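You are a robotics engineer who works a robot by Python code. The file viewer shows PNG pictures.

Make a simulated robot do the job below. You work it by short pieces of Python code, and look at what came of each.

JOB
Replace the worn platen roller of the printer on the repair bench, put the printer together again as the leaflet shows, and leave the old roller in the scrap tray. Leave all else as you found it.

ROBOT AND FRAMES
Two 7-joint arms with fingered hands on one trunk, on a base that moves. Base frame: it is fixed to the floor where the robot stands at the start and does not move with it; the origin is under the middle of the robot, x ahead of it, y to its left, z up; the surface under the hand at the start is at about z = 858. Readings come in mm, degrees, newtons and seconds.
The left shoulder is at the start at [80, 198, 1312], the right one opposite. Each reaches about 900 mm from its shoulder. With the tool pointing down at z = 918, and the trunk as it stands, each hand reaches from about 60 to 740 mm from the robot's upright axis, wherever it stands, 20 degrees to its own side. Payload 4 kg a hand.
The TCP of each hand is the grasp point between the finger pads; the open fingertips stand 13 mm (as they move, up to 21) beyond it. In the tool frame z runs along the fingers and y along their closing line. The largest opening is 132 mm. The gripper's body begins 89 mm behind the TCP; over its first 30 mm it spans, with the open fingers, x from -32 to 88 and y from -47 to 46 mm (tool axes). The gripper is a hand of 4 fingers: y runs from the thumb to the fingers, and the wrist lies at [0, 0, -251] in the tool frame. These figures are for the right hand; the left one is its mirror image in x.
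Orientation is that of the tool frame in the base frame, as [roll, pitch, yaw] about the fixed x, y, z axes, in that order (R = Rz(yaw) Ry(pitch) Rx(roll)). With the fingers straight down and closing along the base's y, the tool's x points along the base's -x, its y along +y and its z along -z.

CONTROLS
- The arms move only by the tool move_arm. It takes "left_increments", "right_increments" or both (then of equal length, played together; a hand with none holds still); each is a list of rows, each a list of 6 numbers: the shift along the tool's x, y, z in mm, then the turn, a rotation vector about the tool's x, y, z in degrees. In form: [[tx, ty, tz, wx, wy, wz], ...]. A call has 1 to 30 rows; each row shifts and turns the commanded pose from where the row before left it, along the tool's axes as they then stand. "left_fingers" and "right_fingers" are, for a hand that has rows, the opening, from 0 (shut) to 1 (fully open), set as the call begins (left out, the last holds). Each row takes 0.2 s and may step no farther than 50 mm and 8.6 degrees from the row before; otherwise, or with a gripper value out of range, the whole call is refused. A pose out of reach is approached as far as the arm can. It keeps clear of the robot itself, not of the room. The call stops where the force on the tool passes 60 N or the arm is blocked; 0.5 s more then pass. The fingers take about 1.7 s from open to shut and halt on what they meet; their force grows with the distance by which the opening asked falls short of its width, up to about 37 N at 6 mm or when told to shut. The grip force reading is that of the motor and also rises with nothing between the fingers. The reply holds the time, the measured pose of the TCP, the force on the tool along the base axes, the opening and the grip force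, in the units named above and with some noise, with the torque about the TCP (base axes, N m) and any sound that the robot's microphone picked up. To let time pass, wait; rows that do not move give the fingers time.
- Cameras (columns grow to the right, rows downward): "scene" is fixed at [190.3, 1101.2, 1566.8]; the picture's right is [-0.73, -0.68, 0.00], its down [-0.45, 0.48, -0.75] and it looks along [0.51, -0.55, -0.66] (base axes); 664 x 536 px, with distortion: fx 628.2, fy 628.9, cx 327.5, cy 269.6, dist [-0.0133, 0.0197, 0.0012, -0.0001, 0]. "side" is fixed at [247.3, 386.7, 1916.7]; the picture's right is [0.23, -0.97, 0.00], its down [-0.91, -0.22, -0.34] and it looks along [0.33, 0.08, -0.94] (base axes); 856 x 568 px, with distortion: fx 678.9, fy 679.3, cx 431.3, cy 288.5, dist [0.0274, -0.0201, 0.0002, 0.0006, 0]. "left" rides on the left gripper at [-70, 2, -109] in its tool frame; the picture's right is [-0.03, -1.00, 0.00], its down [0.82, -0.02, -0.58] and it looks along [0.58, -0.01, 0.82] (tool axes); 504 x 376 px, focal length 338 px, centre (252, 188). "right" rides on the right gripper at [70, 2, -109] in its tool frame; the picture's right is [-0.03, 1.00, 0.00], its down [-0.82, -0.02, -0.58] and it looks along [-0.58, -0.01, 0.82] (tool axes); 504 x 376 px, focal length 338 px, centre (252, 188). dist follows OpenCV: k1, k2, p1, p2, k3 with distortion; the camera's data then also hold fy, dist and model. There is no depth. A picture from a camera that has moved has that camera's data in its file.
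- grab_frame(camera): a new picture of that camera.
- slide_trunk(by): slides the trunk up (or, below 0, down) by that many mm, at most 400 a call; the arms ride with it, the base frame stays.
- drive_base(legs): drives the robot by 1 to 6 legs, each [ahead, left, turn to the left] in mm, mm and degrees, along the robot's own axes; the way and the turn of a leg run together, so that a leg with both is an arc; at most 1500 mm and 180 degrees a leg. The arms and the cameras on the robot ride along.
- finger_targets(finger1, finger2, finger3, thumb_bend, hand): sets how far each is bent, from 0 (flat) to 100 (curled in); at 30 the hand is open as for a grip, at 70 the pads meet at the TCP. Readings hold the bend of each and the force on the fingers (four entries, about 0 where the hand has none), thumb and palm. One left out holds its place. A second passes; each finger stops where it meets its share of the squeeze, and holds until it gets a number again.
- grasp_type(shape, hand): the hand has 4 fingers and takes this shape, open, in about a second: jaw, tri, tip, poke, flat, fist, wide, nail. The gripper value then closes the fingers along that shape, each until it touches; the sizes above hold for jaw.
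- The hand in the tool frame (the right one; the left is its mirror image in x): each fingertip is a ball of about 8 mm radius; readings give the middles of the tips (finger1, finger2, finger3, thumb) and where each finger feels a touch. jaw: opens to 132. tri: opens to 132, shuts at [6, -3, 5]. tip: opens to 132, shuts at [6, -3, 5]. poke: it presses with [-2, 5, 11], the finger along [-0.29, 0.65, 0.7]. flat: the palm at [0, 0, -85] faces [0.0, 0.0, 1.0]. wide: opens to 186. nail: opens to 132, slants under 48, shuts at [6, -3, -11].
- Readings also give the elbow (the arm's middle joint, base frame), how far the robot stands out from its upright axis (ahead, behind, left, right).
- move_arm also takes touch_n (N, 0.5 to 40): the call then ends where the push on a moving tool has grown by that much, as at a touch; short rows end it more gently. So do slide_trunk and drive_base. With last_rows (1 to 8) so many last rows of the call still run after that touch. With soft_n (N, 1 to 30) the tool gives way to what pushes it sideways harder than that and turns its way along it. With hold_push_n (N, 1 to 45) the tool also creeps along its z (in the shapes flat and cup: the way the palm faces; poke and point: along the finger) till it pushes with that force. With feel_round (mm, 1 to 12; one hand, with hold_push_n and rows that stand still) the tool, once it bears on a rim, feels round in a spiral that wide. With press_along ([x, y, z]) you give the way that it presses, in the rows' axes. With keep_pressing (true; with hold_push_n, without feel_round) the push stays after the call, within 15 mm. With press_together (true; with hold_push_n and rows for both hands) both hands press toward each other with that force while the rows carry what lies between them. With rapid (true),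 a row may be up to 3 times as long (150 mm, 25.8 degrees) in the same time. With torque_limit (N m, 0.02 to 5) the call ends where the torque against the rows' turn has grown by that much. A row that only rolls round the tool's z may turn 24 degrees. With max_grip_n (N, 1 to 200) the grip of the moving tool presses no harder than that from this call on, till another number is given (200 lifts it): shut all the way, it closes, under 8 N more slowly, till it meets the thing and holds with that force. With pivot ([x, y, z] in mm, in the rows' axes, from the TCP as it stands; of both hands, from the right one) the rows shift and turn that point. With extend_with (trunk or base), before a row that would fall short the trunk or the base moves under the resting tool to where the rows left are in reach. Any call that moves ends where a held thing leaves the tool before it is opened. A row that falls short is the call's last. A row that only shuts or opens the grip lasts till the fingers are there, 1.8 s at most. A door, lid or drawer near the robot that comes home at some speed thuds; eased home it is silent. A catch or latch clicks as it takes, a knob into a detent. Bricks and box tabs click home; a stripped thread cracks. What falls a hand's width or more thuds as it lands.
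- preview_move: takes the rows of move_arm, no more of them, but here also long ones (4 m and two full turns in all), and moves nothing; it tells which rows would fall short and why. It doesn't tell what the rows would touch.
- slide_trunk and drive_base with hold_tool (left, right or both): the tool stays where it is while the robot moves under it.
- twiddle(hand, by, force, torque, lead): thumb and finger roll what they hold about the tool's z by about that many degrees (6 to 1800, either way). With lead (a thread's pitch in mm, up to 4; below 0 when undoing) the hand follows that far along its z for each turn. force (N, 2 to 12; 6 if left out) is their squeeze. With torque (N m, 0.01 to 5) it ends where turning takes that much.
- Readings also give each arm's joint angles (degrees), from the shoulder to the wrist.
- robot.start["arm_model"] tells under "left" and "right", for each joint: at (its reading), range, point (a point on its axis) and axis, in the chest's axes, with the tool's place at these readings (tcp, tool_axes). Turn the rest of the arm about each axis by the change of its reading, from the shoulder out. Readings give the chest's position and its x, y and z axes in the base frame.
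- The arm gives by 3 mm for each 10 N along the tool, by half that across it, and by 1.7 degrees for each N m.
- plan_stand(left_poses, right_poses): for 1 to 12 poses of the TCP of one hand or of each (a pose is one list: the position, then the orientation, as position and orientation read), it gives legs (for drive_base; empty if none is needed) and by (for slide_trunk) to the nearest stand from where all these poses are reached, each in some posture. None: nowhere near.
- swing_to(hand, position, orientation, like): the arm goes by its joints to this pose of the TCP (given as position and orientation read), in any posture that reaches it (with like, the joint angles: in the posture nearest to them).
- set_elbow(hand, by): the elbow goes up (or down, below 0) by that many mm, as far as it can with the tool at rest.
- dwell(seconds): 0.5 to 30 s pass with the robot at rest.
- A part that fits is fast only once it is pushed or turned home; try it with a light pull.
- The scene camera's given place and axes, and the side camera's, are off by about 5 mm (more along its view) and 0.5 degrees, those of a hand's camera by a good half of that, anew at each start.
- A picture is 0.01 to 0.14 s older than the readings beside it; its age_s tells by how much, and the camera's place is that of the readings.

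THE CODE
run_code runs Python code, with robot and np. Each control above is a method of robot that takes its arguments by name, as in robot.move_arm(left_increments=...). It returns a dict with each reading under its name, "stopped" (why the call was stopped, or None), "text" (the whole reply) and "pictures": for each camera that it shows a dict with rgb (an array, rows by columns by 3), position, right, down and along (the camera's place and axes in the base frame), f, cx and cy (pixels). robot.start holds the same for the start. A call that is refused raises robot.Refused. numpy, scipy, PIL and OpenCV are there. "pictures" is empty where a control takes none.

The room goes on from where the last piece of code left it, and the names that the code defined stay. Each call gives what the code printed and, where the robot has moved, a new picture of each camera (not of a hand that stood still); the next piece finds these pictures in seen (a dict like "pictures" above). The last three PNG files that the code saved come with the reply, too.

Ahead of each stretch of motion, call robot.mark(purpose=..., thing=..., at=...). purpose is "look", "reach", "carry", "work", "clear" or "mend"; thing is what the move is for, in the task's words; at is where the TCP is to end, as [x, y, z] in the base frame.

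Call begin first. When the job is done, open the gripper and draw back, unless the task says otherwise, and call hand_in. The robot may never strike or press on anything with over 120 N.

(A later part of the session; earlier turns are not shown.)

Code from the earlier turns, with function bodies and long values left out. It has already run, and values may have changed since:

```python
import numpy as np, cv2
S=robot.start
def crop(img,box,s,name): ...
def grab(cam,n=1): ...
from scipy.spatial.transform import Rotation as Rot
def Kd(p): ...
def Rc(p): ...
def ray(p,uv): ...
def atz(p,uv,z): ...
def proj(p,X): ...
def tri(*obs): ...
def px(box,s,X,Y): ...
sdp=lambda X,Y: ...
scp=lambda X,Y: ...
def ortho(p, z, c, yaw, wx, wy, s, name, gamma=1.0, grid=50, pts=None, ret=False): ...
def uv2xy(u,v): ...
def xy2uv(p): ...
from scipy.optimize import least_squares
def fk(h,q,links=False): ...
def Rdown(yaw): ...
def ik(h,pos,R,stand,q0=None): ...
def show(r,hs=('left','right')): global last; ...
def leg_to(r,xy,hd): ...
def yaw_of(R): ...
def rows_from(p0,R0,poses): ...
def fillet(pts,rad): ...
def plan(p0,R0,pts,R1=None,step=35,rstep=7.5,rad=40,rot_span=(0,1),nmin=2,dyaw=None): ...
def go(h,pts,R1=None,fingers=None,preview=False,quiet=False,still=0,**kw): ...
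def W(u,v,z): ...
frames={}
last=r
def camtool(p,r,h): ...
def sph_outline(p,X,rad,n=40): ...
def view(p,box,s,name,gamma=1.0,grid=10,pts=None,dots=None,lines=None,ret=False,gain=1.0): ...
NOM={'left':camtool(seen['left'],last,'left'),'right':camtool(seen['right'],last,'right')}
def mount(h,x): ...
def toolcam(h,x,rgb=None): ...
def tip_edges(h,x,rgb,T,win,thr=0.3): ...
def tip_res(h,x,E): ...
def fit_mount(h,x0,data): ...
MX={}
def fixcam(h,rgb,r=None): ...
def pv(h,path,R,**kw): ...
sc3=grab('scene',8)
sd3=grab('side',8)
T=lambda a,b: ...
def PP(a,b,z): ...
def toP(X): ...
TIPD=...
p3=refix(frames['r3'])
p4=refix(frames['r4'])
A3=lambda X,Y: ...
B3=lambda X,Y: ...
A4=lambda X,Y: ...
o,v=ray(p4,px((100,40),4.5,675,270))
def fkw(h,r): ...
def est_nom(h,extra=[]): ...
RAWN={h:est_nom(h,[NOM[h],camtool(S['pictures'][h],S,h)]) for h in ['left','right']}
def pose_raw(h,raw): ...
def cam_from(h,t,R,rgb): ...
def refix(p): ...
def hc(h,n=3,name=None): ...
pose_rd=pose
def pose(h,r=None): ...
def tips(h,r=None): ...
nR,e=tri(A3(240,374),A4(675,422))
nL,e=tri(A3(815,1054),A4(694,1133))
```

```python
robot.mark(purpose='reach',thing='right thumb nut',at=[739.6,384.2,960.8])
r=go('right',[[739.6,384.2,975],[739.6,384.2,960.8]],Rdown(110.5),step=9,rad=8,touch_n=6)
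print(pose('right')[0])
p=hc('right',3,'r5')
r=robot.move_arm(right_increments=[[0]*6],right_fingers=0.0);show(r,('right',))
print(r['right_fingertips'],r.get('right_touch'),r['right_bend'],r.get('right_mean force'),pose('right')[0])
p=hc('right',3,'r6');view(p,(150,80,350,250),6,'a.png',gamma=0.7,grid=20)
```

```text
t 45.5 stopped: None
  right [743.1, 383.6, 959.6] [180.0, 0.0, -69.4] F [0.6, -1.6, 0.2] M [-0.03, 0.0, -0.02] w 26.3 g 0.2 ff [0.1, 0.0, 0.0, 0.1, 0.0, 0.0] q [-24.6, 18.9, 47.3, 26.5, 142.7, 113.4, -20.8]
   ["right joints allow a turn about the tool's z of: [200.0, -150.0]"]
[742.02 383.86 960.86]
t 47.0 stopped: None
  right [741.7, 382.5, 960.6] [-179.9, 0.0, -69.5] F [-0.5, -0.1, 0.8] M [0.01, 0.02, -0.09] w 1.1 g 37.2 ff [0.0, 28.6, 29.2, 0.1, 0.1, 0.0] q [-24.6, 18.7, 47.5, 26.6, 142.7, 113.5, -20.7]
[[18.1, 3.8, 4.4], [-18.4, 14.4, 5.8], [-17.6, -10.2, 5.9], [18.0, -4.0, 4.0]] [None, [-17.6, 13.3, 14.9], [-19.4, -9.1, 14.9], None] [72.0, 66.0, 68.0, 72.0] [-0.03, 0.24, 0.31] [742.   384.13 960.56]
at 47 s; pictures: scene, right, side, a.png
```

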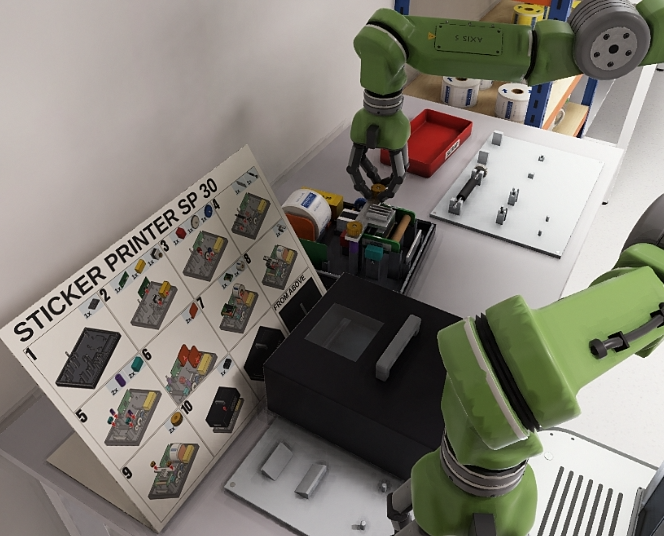

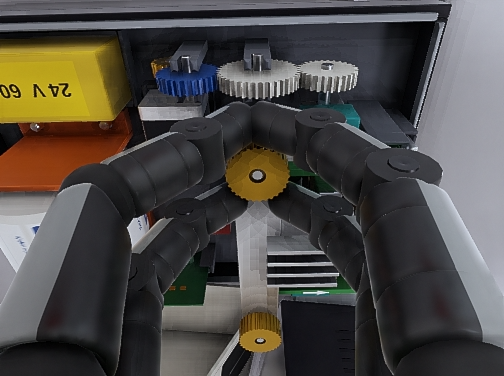

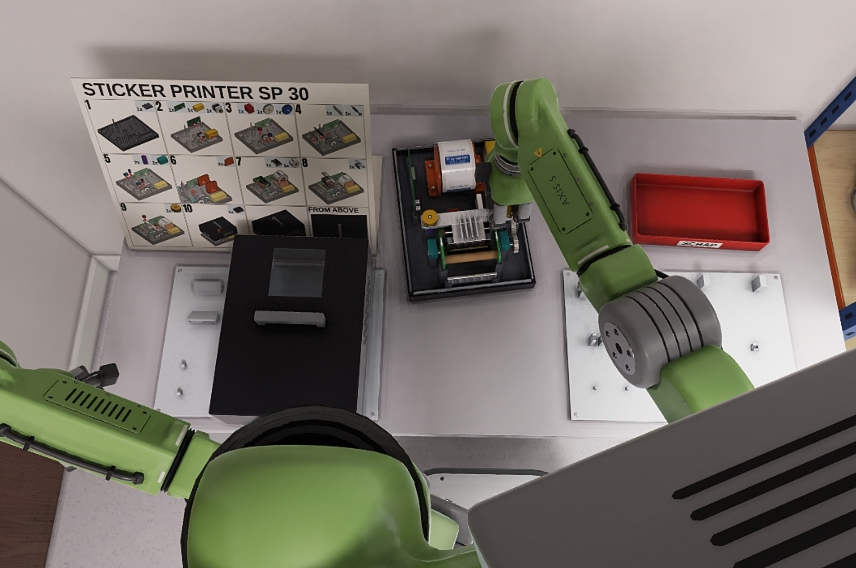

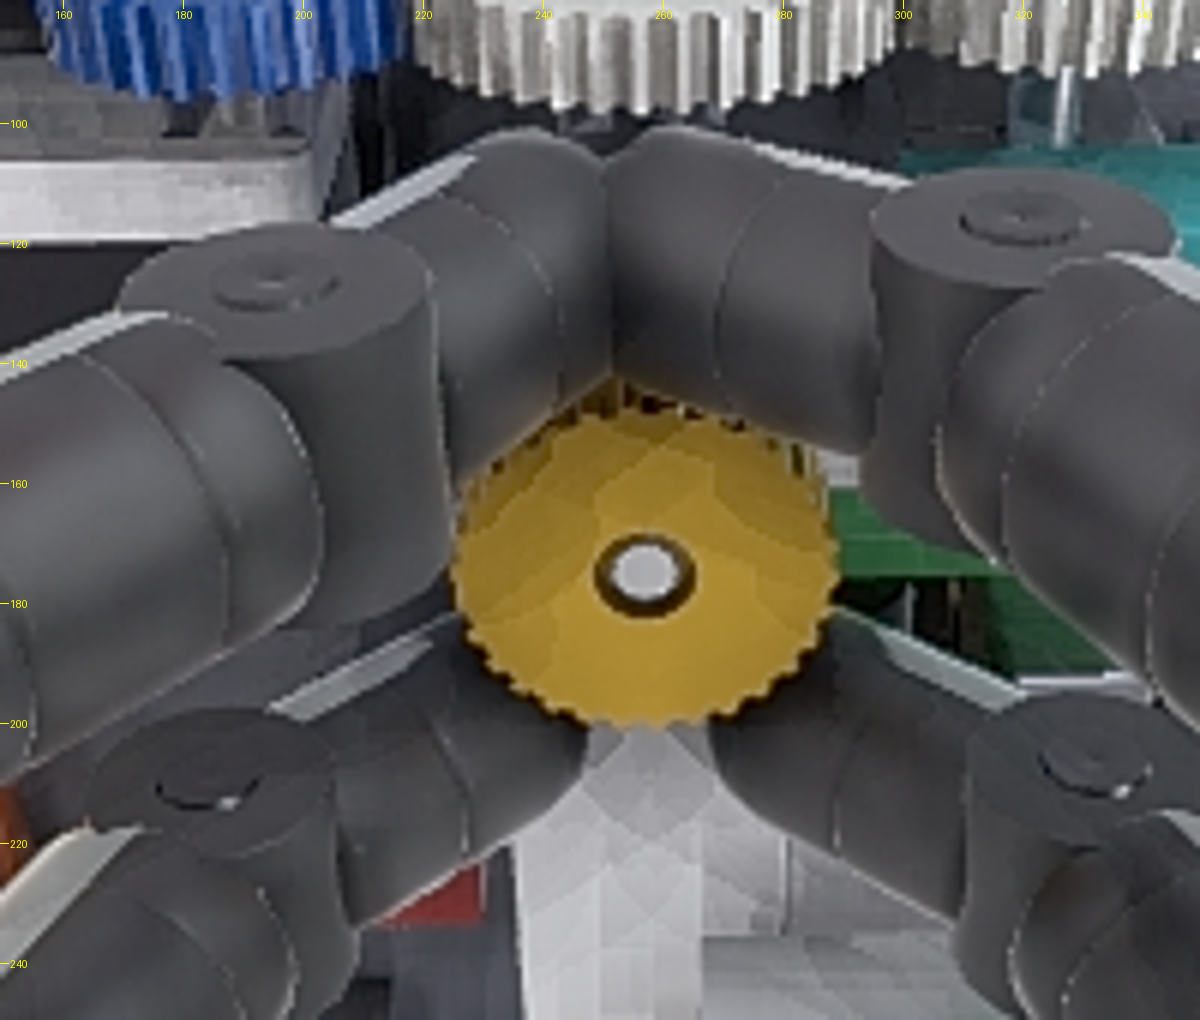

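```python
def in_tool(p,X): return p['R'].T@(np.array(X)-p['t'])
X=atz(p,px((150,80),6,645,574),959.3);print(X,in_tool(p,X))
def nudge(h,tgt,R1=None,fingers=None,pre=0,n=2,still=0,**kw):
    p0,R0=pose(h);R1=R0 if R1 is None else R1
    rv=Rot.from_matrix(R1@R0.T).as_rotvec()
    rows=[[0.]*6]*pre+rows_from(p0,R0,[(p0+(np.array(tgt)-p0)*k/n,Rot.from_rotvec(rv*k/n).as_matrix()@R0) for k in range(1,n+1)])+[[0.]*6]*still
    a={h+'_increments':rows}
    if fingers is not None:a[h+'_fingers']=float(fingers)
    r=robot.move_arm(**a,**kw);show(r,(h,));extra(r);print('   at',pose(h)[0]);return r
def extra(r):
    ex=[l for l in r['text'].split('\n') if not l.startswith(('left_','right_','clock','trunk','robot x','stands','chest','stopped'))]
    if ex: print('  ',ex)
def grip(h,f,n=1,**kw):
    r=robot.move_arm(**{h+'_increments':[[0.]*6]*n,h+'_fingers':float(f)},**kw);show(r,(h,));extra(r)
    print('   tips',r[h+'_fingertips'],'touch',r.get(h+'_touch'),'bend',r[h+'_bend'],'mean',r.get(h+'_mean force'),'at',pose(h)[0]);return r
robot.mark(purpose='mend',thing='right thumb nut',at=[739.6,384.2,962.5])
r=nudge('right',[739.6,384.2,962.5],fingers=0.16,pre=2)
p=hc('right',3,'r7');view(p,(150,80,350,250),6,'a.png',gamma=0.7,grid=20,pts=proj(p,[nR]))
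```

```text
[739.54 385.36 959.3 ] [-2.01  1.87  1.26]
t 48.7 stopped: None
  right [741.1, 383.8, 963.2] [-179.9, 0.0, -69.5] F [0.3, 0.8, 0.2] M [0.01, -0.01, -0.02] w 21.1 g 0.1 ff [0.1, 0.0, 0.0, 0.0, 0.0, 0.1] q [-24.8, 18.1, 48.4, 26.9, 142.3, 114.1, -20.9]
   ["right joints allow a turn about the tool's z of: [200.0, -150.0]"]
   at [739.77 383.41 963.83]
at 49 s; pictures: scene, right, side, a.png
```

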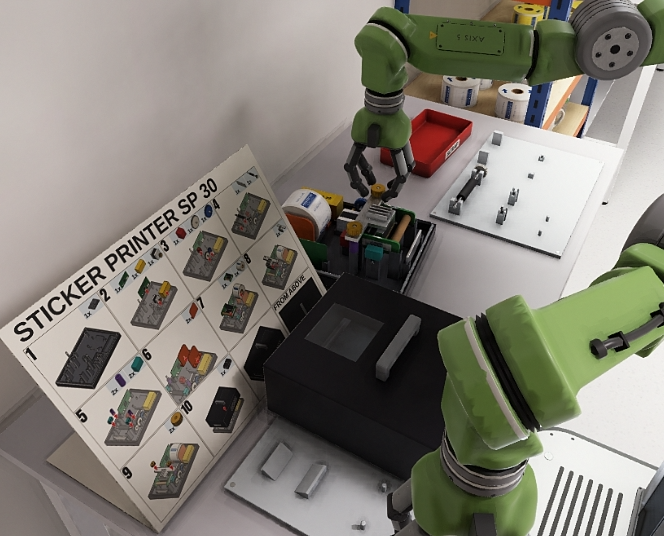

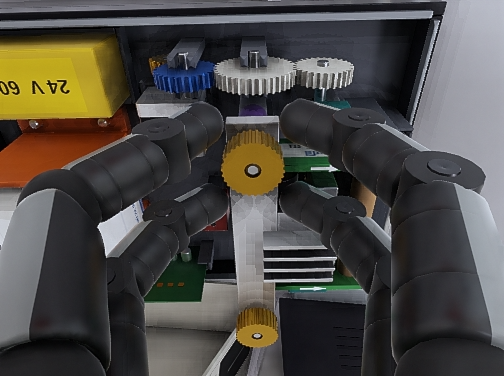

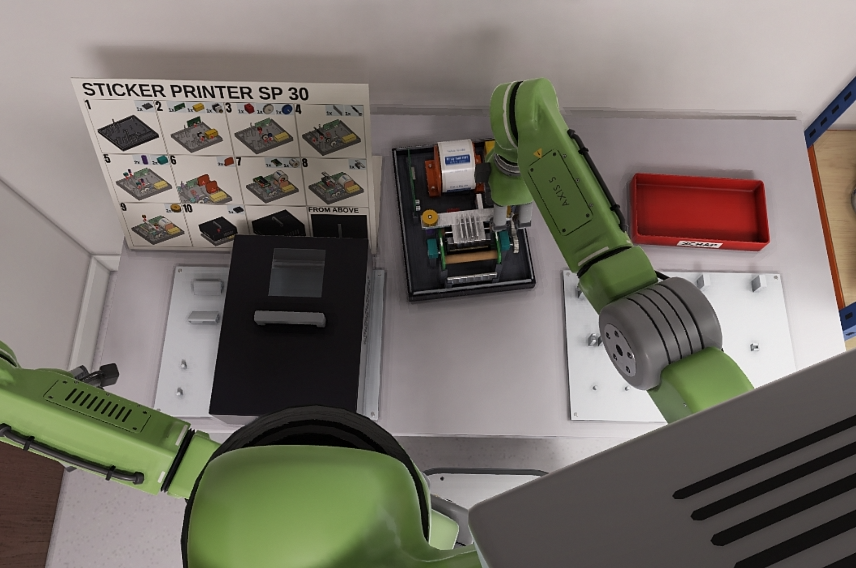

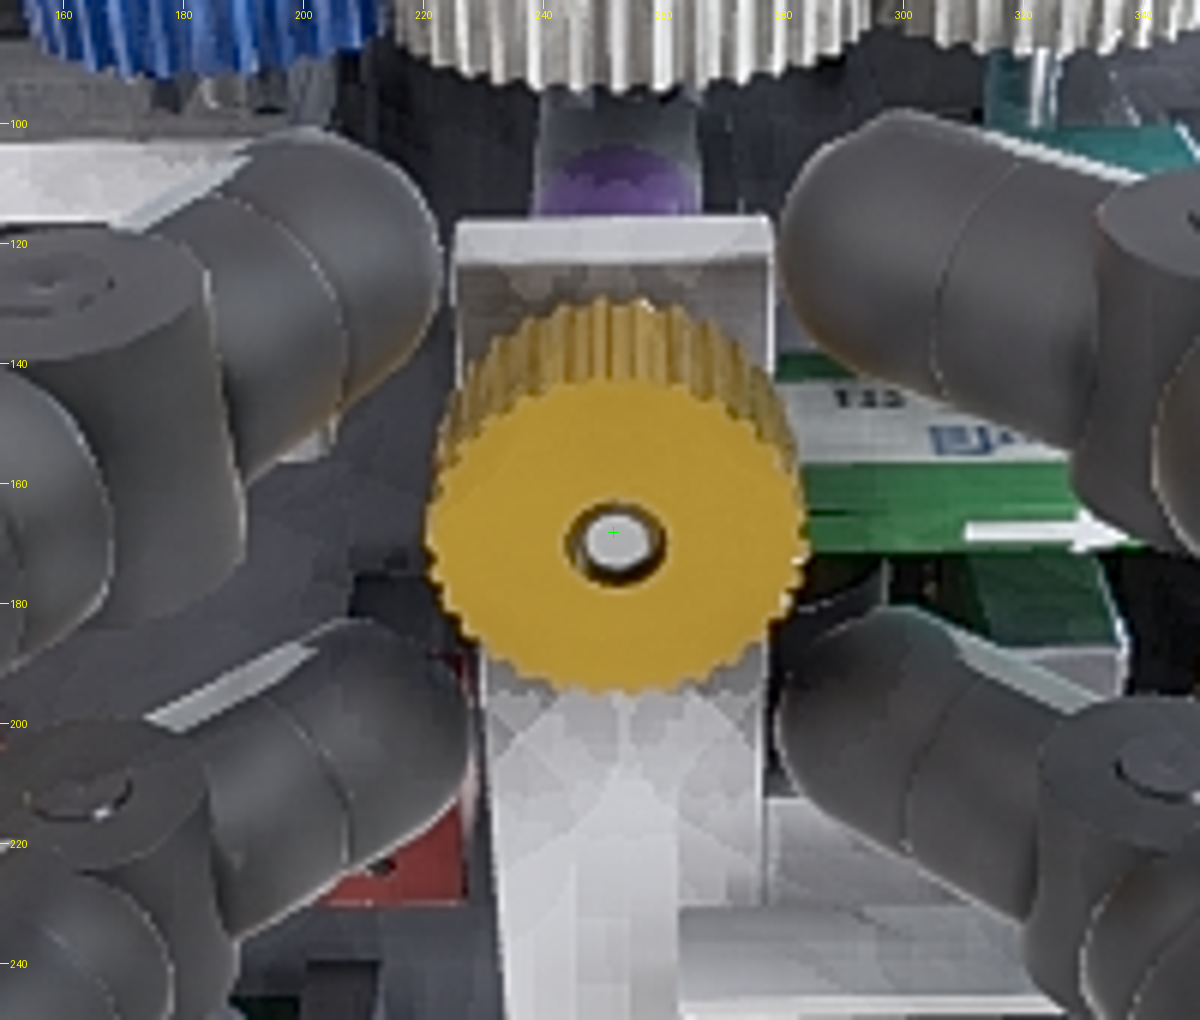

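```python
p6=frames['r6'];p7=frames['r7']
nR,e=tri(A3(240,374),A4(675,422),(p6,px((150,80),6,645,574)),(p7,px((150,80),6,616,544)));print(nR,e)
r=nudge('right',[739.5,385.0,962.8],n=1)
r=grip('right',0.0)
p=hc('right',3,'r8');view(p,(150,80,350,250),6,'a.png',gamma=0.7,grid=20,pts=proj(p,[nR]))
```

```text
[739.6 384.4 959.8] [0.6, 0.2, 0.6, 0.4]
t 49.2 stopped: None
  right [738.8, 385.7, 963.3] [180.0, 0.0, -69.4] F [-0.3, -0.5, 1.2] M [0.04, -0.01, 0.01] w 21.1 g 0.0 ff [0.0, 0.0, 0.0, 0.0, 0.0, 0.0] q [-24.9, 18.3, 48.0, 26.9, 142.4, 114.0, -20.7]
   ["right joints allow a turn about the tool's z of: [200.0, -150.0]"]
   at [740.61 385.23 962.36]
t 50.9 stopped: None
  right [738.8, 385.2, 963.0] [180.0, 0.0, -69.5] F [0.0, -1.6, 0.4] M [0.02, -0.01, 0.0] w 0.0 g 25.8 ff [0.0, 0.0, 0.0, 0.0, 0.1, 0.0] q [-24.9, 18.2, 48.0, 26.9, 142.4, 114.0, -20.7]
   ["right joints allow a turn about the tool's z of: [200.0, -150.0]"]
   tips [[18.2, 3.2, 3.7], [-17.6, 3.0, 3.8], [-17.9, -4.2, 3.8], [19.4, -4.5, 4.3]] touch None bend [72.0, 72.0, 72.0, 72.0] mean [0.11, -0.62, 0.16] at [740.64 384.76 962.17]
at 51 s; pictures: scene, right, side, a.png
```

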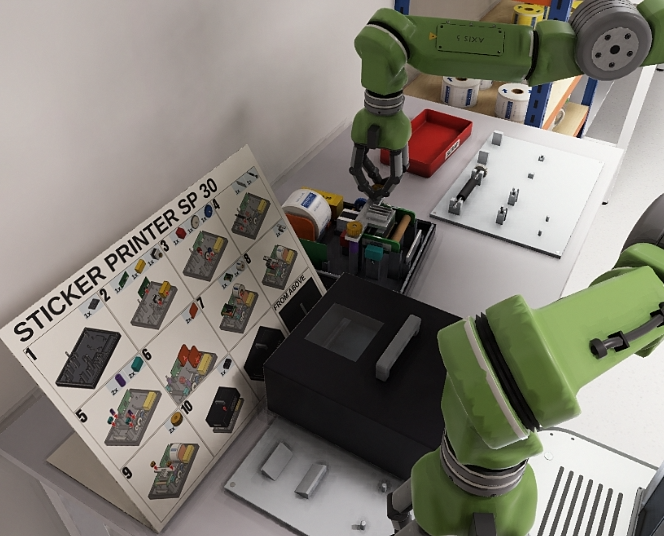

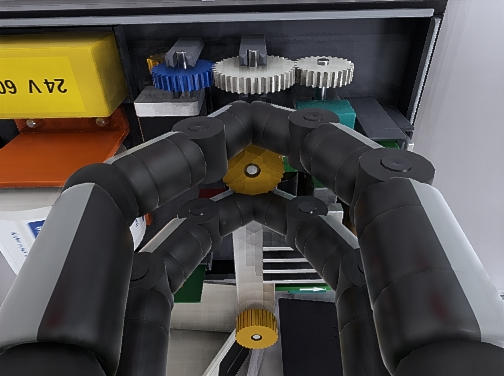

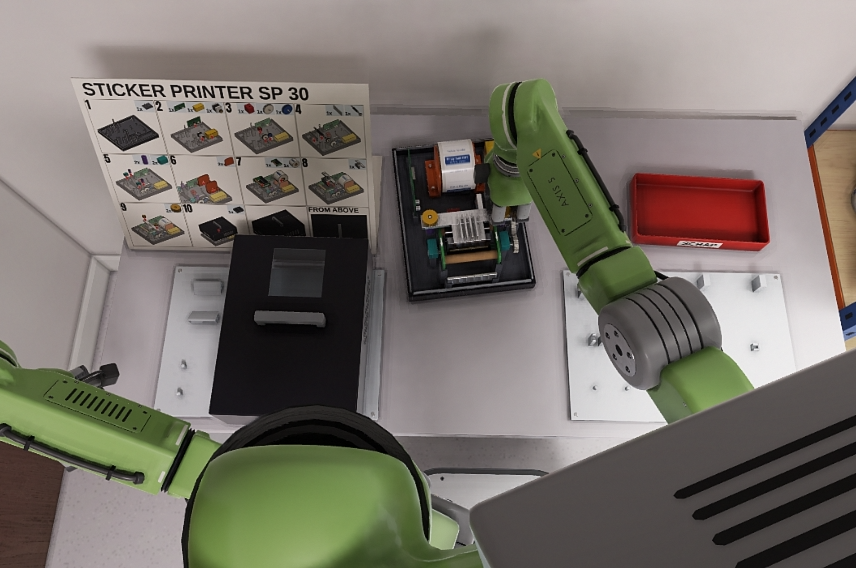

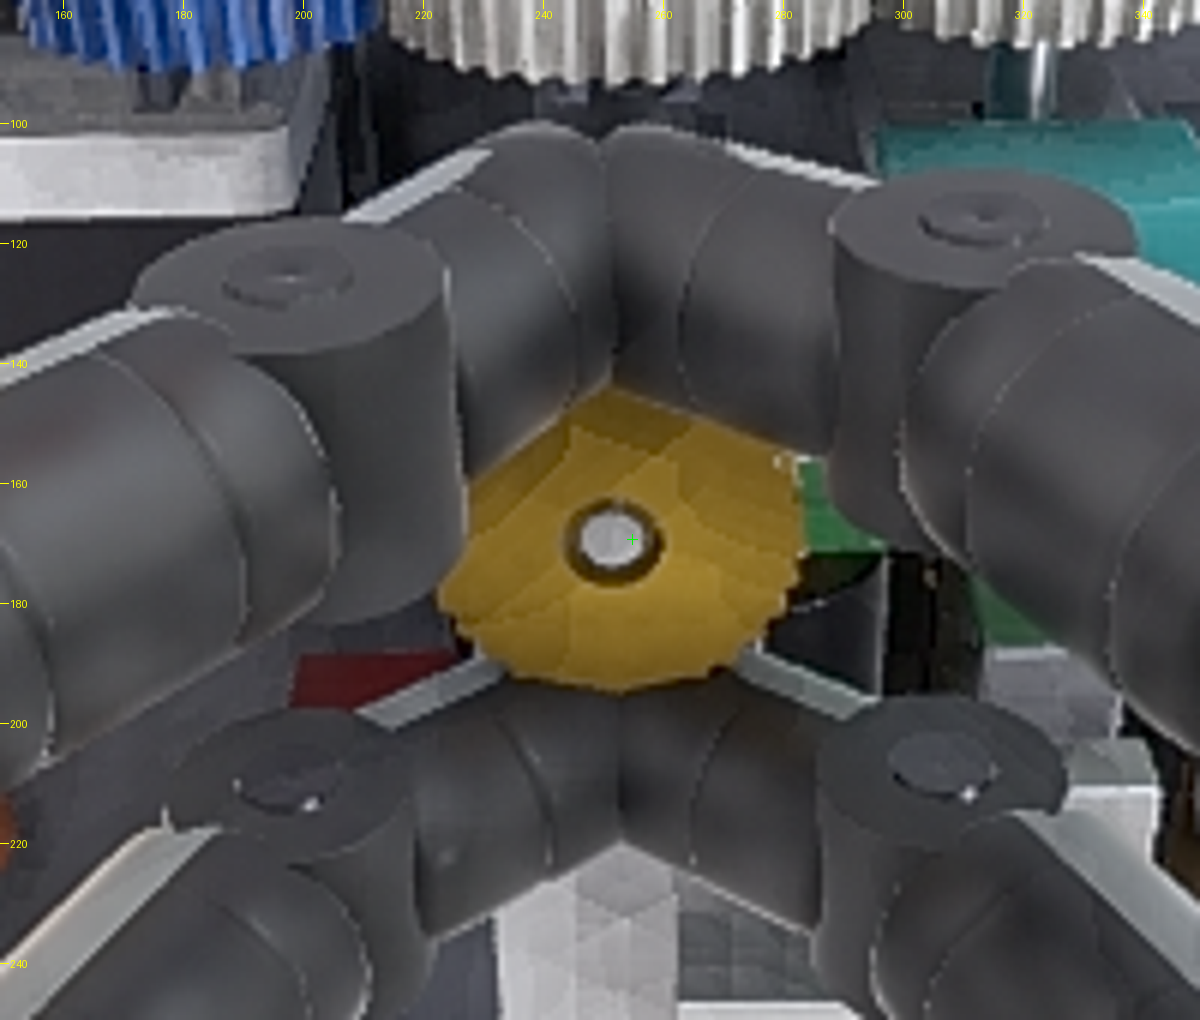

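```python
def stud_px(p,guess,rad=5):
    a=np.asarray(p['rgb']).astype(np.float32);x,y=int(round(guess[0])),int(round(guess[1]))
    w=a[y-rad:y+rad+1,x-rad:x+rad+1,2];w=np.clip(w-0.6*w.max(),0,None)
    yy,xx=np.mgrid[-rad:rad+1,-rad:rad+1];return np.array([x+(w*xx).sum()/w.sum(),y+(w*yy).sum()/w.sum()])
names=['r4','r5','r6','r7','r8']
dC={'r4':(0,0,0),'r5':(1.32,.29,-32.33),'r6':(1.32,.29,-32.33),'r7':(-1.08,.36,-30.39),'r8':(-1.35,1.95,-31.42)}
for k in names:
    p=frames[k];obs=[]
    for X,rad in [(nR,8),(nL,6)]:
        g=stud_px(p,proj(p,X),rad);g=stud_px(p,g,rad-1);obs.append(g)
    for Rk,lab in [(p['R'],'rawR'),(Rdown(110.55),'fixR')]:
        f=lambda t:np.ravel(proj(cam_from('right',t,Rk,None),[nR,nL])-np.array(obs))
        s=least_squares(f,p['t']);print(k,lab,'img',s.x,'-cmd',s.x-dC[k],'-raw',s.x-p['t'],'-rd',s.x-p['rd']['right_position'],'res',s.fun)
    print('   R err',np.degrees(Rot.from_matrix(p['R']@Rdown(110.55).T).as_rotvec()))
```

```text
r4 rawR img [738.36 384.2  993.12] -cmd [738.36 384.2  993.12] -raw [ 0.08  0.29 -0.01] -rd [-0.14  0.7   0.32] res [ 0.08 -0.   -0.11  0.  ]
r4 fixR img [738.47 384.05 993.68] -cmd [738.47 384.05 993.68] -raw [0.2  0.14 0.55] -rd [-0.03  0.55  0.88] res [-0.06  0.    0.08 -0.  ]
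   R err [ 0.24 -0.16  0.1 ]
r5 rawR img [742.35 383.82 959.65] -cmd [741.03 383.53 991.98] -raw [ 0.33 -0.04 -1.21] -rd [-0.75  0.22  0.05] res [-0.02  0.    0.03 -0.  ]
r5 fixR img [742.34 383.73 959.77] -cmd [741.02 383.44 992.1 ] -raw [ 0.32 -0.13 -1.09] -rd [-0.76  0.13  0.17] res [-0.14  0.    0.21 -0.  ]
   R err [-0.06  0.26  0.07]
r6 rawR img [741.88 383.74 960.36] -cmd [740.56 383.45 992.69] -raw [-0.11 -0.39 -0.2 ] -rd [ 0.18  1.24 -0.24] res [-0.1   0.    0.15 -0.  ]
r6 fixR img [741.88 383.86 960.18] -cmd [740.56 383.57 992.51] -raw [-0.12 -0.27 -0.37] -rd [ 0.18  1.36 -0.42] res [-0.01  0.    0.01 -0.  ]
   R err [-0.05 -0.02 -0.06]
r7 rawR img [739.82 384.08 962.62] -cmd [740.9  383.72 993.01] -raw [ 0.05  0.67 -1.21] -rd [-1.28  0.28 -0.58] res [ 0.11 -0.   -0.16  0.  ]
r7 fixR img [739.8  384.05 962.65] -cmd [740.88 383.69 993.04] -raw [ 0.04  0.65 -1.18] -rd [-1.3   0.25 -0.55] res [ 0.05 -0.   -0.07  0.  ]
   R err [ 0.01 -0.01  0.04]
r8 rawR img [739.59 384.47 961.56] -cmd [740.94 382.52 992.98] -raw [-1.05 -0.29 -0.62] -rd [ 0.79 -0.73 -1.44] res [ 0.01 -0.   -0.02  0.  ]
r8 fixR img [739.56 384.36 961.7 ] -cmd [740.91 382.41 993.12] -raw [-1.08 -0.4  -0.47] -rd [ 0.76 -0.84 -1.3 ] res [-0.14  0.    0.2  -0.01]
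   R err [0.   0.13 0.09]
at 51 s; pictures: none, as the robot has not moved
```

```python
nR=np.array([739.6,384.4,959.8])
def tcp_for(pt,yaw,off):  # TCP so that tool-frame point off lies at pt
    return np.array(pt,float)-Rdown(yaw)@np.array(off,float)
FP=-17.9
t=tcp_for([nR[0],nR[1],962.2],110.5,[FP,0,0])
robot.mark(purpose='reach',thing='right thumb nut',at=t.tolist())
r=nudge('right',t,Rdown(110.5),fingers=0.25,pre=2,n=3)
p=hc('right',3,'r9');g=stud_px(p,proj(p,nR),8);X=atz(p,stud_px(p,g,7),nR[2]);print('nut in tool',in_tool(p,X))
view(p,(150,100,350,270),6,'a.png',gamma=0.7,grid=20,pts=proj(p,[nR]))
```

```text
t 52.9 stopped: None
  right [742.7, 369.2, 962.0] [-179.9, 0.0, -69.5] F [0.2, -0.5, 0.4] M [-0.03, -0.02, -0.03] w 33.4 g 0.1 ff [0.0, 0.0, 0.0, 0.0, 0.0, 0.0] q [-23.2, 15.9, 50.1, 27.9, 142.0, 114.8, -22.8]
   ["right joints allow a turn about the tool's z of: [200.0, -150.0]"]
   at [743.78 369.29 962.38]
nut in tool [-16.27  -1.67   2.62]
at 53 s; pictures: scene, right, side, a.png
```

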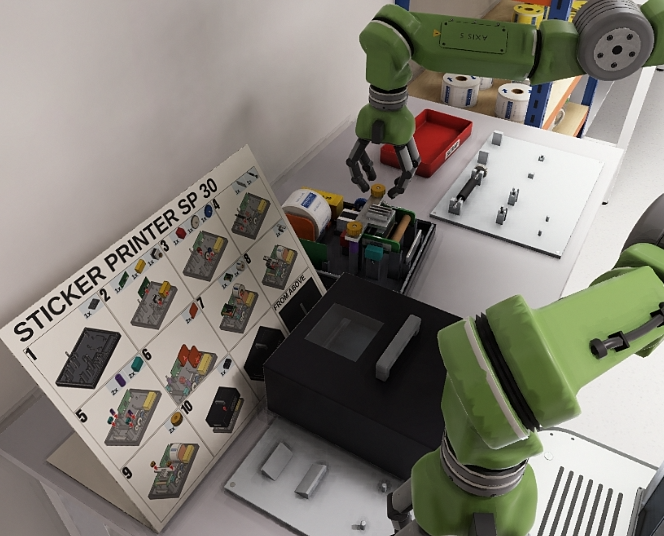

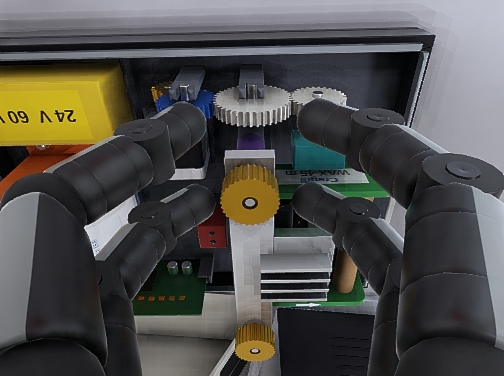

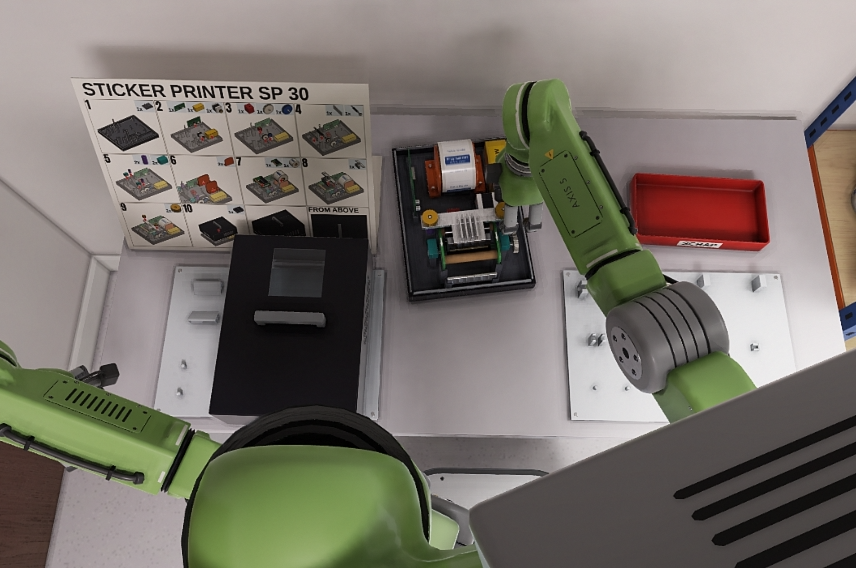

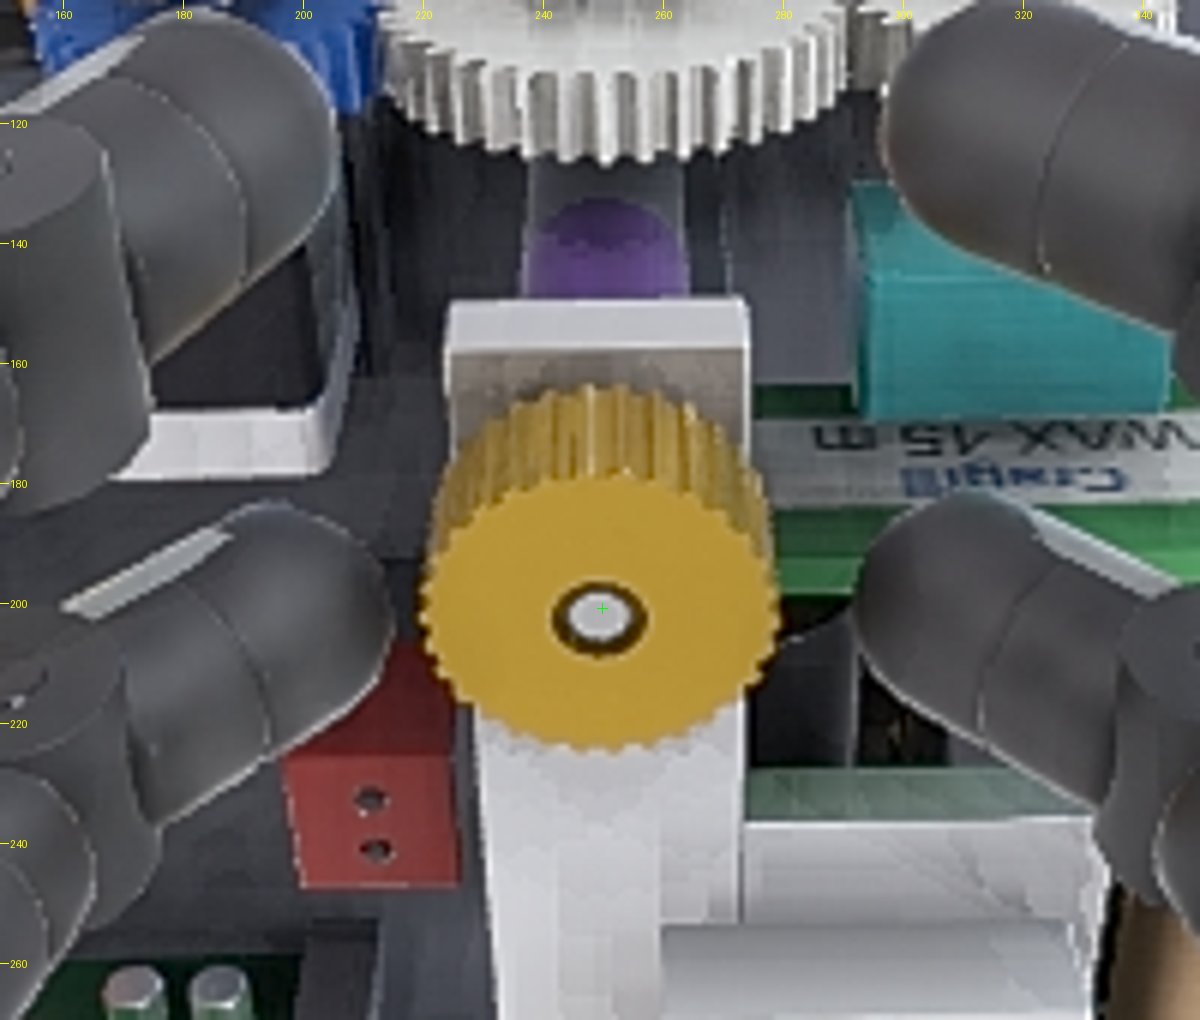

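```python
CMD={'right':[np.array([740,383.6,993.])+[3.88,-15.18,-31.39],pose('right')[1]],'left':list(pose('left'))}
HIST=[]
def meas(h,r=None):
    r=r or last;t1,R1=pose(h);t2,R2=pose_rd(h,r)
    return 0.6*t1+0.4*t2,Rot.from_matrix(np.array([R1,R2])).mean().as_matrix()
def arm(h,rows,fingers=None,verbose=True,**kw):
    rows=[[float(x) for x in row] for row in rows];assert len(rows)<=30,len(rows)
    a={h+'_increments':rows}
    if fingers is not None:a[h+'_fingers']=float(fingers)
    r=robot.move_arm(**a,**kw)
    global last;last=r
    t,R=CMD[h];pv_=np.array(kw.get('pivot',[0,0,0]),float)
    for row in rows:
        Rn=R@Rot.from_rotvec(np.radians(row[3:])).as_matrix();t=t+R@np.array(row[:3])+R@pv_-Rn@pv_;R=Rn
    tm,Rm=meas(h,r);F=np.array(r[h+'_wrist_force'])
    odd=r['stopped'] or 'out of reach' in r['text'] or any(k in kw for k in['hold_push_n','soft_n','feel_round']) or np.linalg.norm(tm-t)>5
    err=tm-t
    if odd: t,R=tm,Rm
    elif np.linalg.norm(F)<2.5 or r[h+'_grip_force']<1:
        t=t+0.25*(tm-t);R=Rot.from_rotvec(0.25*Rot.from_matrix(Rm@R.T).as_rotvec()).as_matrix()@R
    CMD[h]=[t,R];HIST.append((h,r['clock'],t.copy(),tm.copy()))
    if verbose:
        print(f"t{r['clock']} {h} at {tm} yaw {yaw_of(Rm):.1f} tilt {np.degrees(Rm[:2,2])} err {err} F {F} mean {r.get(h+'_mean force')} M {r[h+'_moment']} w {r[h+'_width']} ff {r[h+'_finger forces'][:5]} j {np.round(r[h+'_joint angles']).astype(int).tolist()}")
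        if r['stopped']:print('   STOP',r['stopped'])
        ex=[l for l in r['text'].split('\n') if not l.startswith(('left_','right_','clock','trunk','robot x','stands','chest','stopped','right joints','left joints'))]
        if ex:print('  ',ex)
        if r.get(h+'_touch'):print('   tips',r[h+'_fingertips'],'touch',r[h+'_touch'])
    return r
def mk(h,pts,R1=None,still=0,pre=0,**pk):
    p0,R0=CMD[h];return [[0.]*6]*pre+plan(p0,R0,np.atleast_2d(np.array(pts,float)),R1,**pk)+[[0.]*6]*still
PK=['step','rstep','rad','rot_span','nmin','dyaw','still','pre']
def go(h,pts,R1=None,fingers=None,check=True,**kw):
    pk={k:kw.pop(k) for k in PK if k in kw};rows=mk(h,pts,R1,**pk)
    if check:
        t=robot.preview_move(**{h+'_increments':rows[:30]})['text'].split('\n')[0]
        if 'every row' not in t: raise RuntimeError('preview: '+t)
    return arm(h,rows,fingers,**kw)
def pv(h,pts,R1=None,**pk):
    rows=mk(h,pts,R1,**pk);t=robot.preview_move(**{h+'_increments':rows[:30]})['text'].split('\n')[0];print(len(rows),t[:200]);return 'every row' in t
def grip(h,f,n=1,**kw): return arm(h,[[0]*6]*n,f,**kw)
r=arm('right',[[1.7,-1.7,0.3,0,0,0]])
r=grip('right',0.0)
p=hc('right',3,'r10');g=stud_px(p,proj(p,nR),8);X=atz(p,stud_px(p,g,7),nR[2]);print('nut in tool',in_tool(p,X))
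view(p,(150,100,350,270),6,'a.png',gamma=0.7,grid=20,pts=proj(p,[nR]))
```

```text
t53.5 right at [745.75 368.84 961.58] yaw 110.5 tilt [-0.08 -0.02] err [-0.32  1.42  0.27] F [-0.4 -0.5 -0.2] mean None M [0.01, -0.03, -0.01] w 33.4 ff [0.0, 0.0, 0.0, 0.0, 0.0] j [-23, 17, 49, 28, 142, 114, -23]
t58.7 right at [744.81 369.56 959.68] yaw 110.6 tilt [-0.08 -0.02] err [-1.17  1.79 -1.69] F [-1.   5.  -3.4] mean [-0.71, 3.13, -1.95] M [-0.07, 0.0, -0.03] w 8.8 ff [0.0, 31.6, 32.4, 0.0, 0.0] j [-23, 17, 49, 28, 142, 114, -23]
   tips [[17.4, 5.5, 2.6], [-17.9, 16.3, 4.1], [-18.1, -15.5, 4.2], [19.3, -4.3, 3.1]] touch [None, [-17.4, 12.4, 4.3], [-17.2, -11.6, 4.3], None]
nut in tool [-15.39  -0.03   0.14]
at 61 s; pictures: scene, right, side, a.png
```

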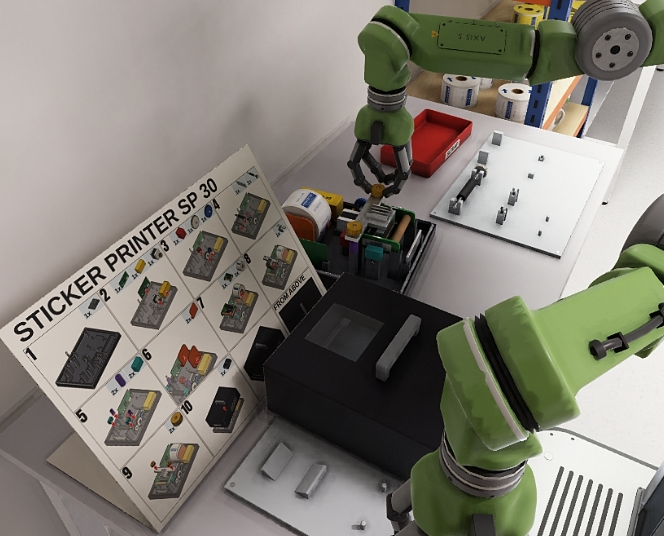

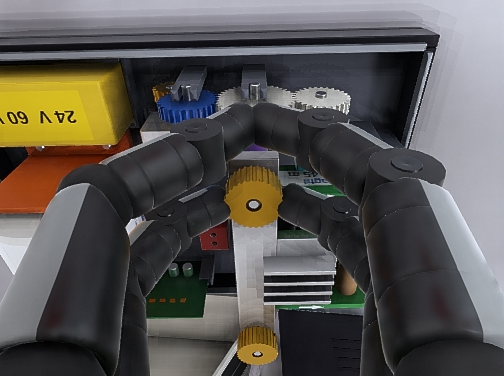

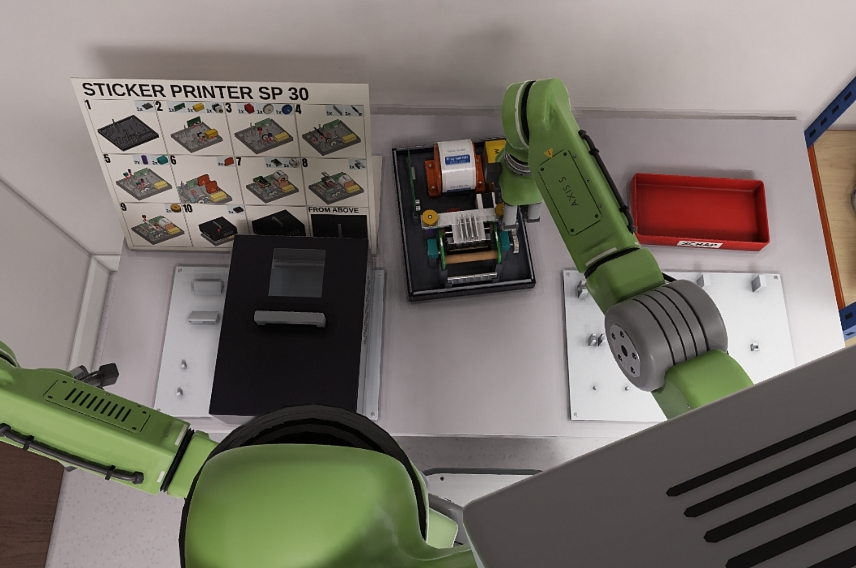

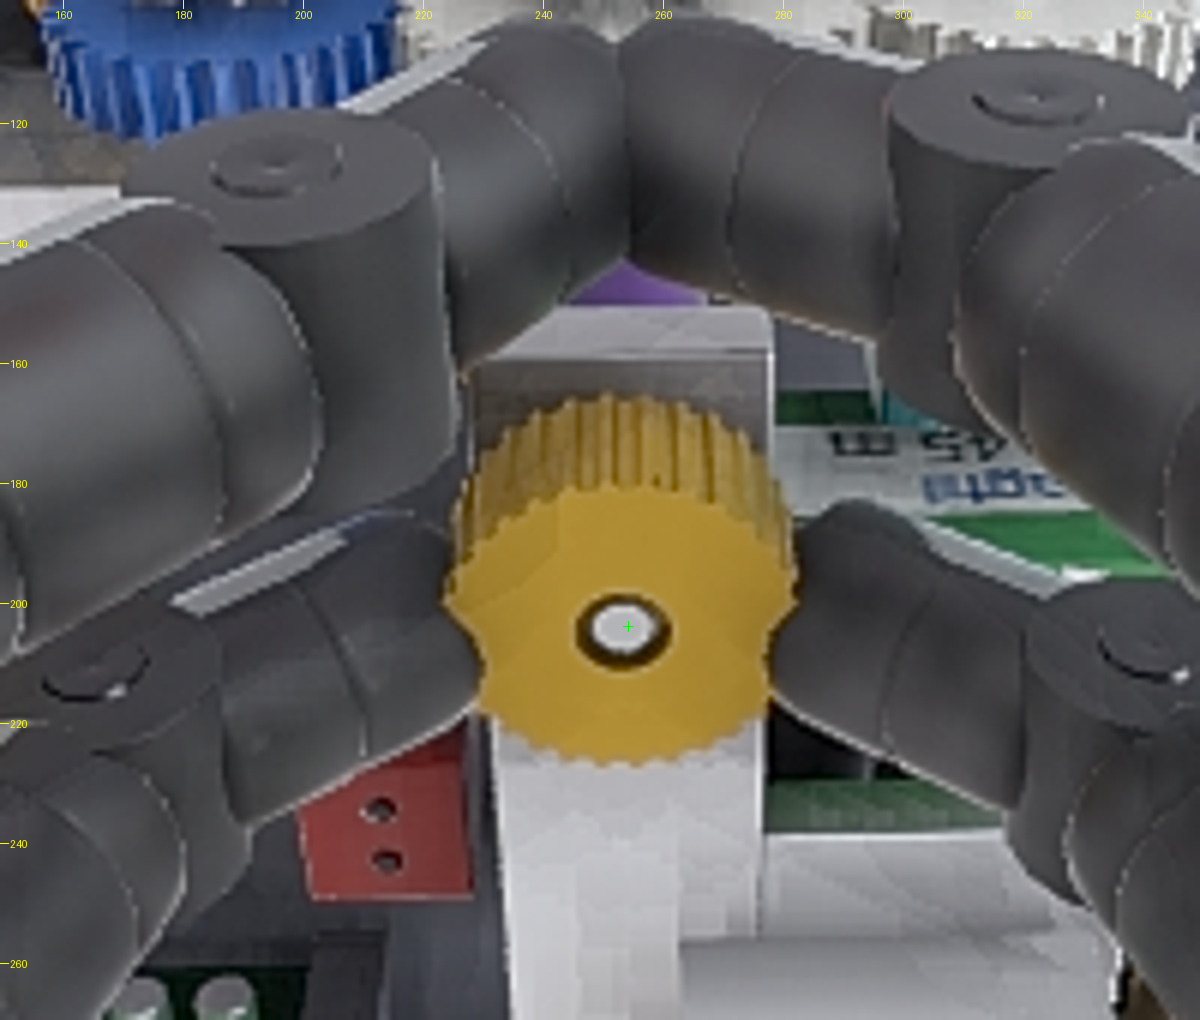

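```python
def turn_rows(h,axis_xy,dyaw,z1,off=(FP,0,0),per=8.2):
    t,R=CMD[h];y0=yaw_of(R);n=int(np.ceil(abs(dyaw)/per))+1
    w=np.ones(n);w[0]=w[-1]=0.5;k=np.cumsum(w)/w.sum()
    poses=[(tcp_for([axis_xy[0],axis_xy[1],t[2]+(z1-t[2])*kk],y0+dyaw*kk,off),Rdown(y0+dyaw*kk)) for kk in k]
    return rows_from(t,R,poses)
robot.mark(purpose='work',thing='right thumb nut',at=tcp_for([*nR[:2],963.2],250,[FP,0,0]).tolist())
rows=turn_rows('right',nR,140,963.2);rows[0][2]-=0.6;rows[-1][2]+=0.6
print(robot.preview_move(right_increments=rows)['text'].split('\n')[0])
r=arm('right',rows,torque_limit=1.2)
p=hc('right',3,'r11');view(p,(150,100,350,270),6,'a.png',gamma=0.7,grid=20,pts=proj(p,[nR]))
sc=grab('scene',4);view(sc,(345,160,415,220),12,'b.png',gamma=0.7)
```

```text
every row is in reach
t66.9 right at [744.4  398.3  960.22] yaw -109.7 tilt [ 0.17 -0.34] err [-1.18 -2.97 -2.98] F [-1.3 -5.6 -2.8] mean None M [0.05, -0.04, -0.02] w 8.7 ff [0.0, 33.1, 32.3, 0.0, 0.1] j [-26, 23, 52, 15, 145, 108, -156]
   tips [[17.4, 5.5, 2.6], [-17.9, 16.3, 4.1], [-18.1, -15.5, 4.2], [19.3, -4.3, 3.1]] touch [None, [-17.3, 12.2, 4.2], [-16.2, -11.0, 4.1], None]
at 72 s; pictures: scene, right, side, a.png, b.png
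```

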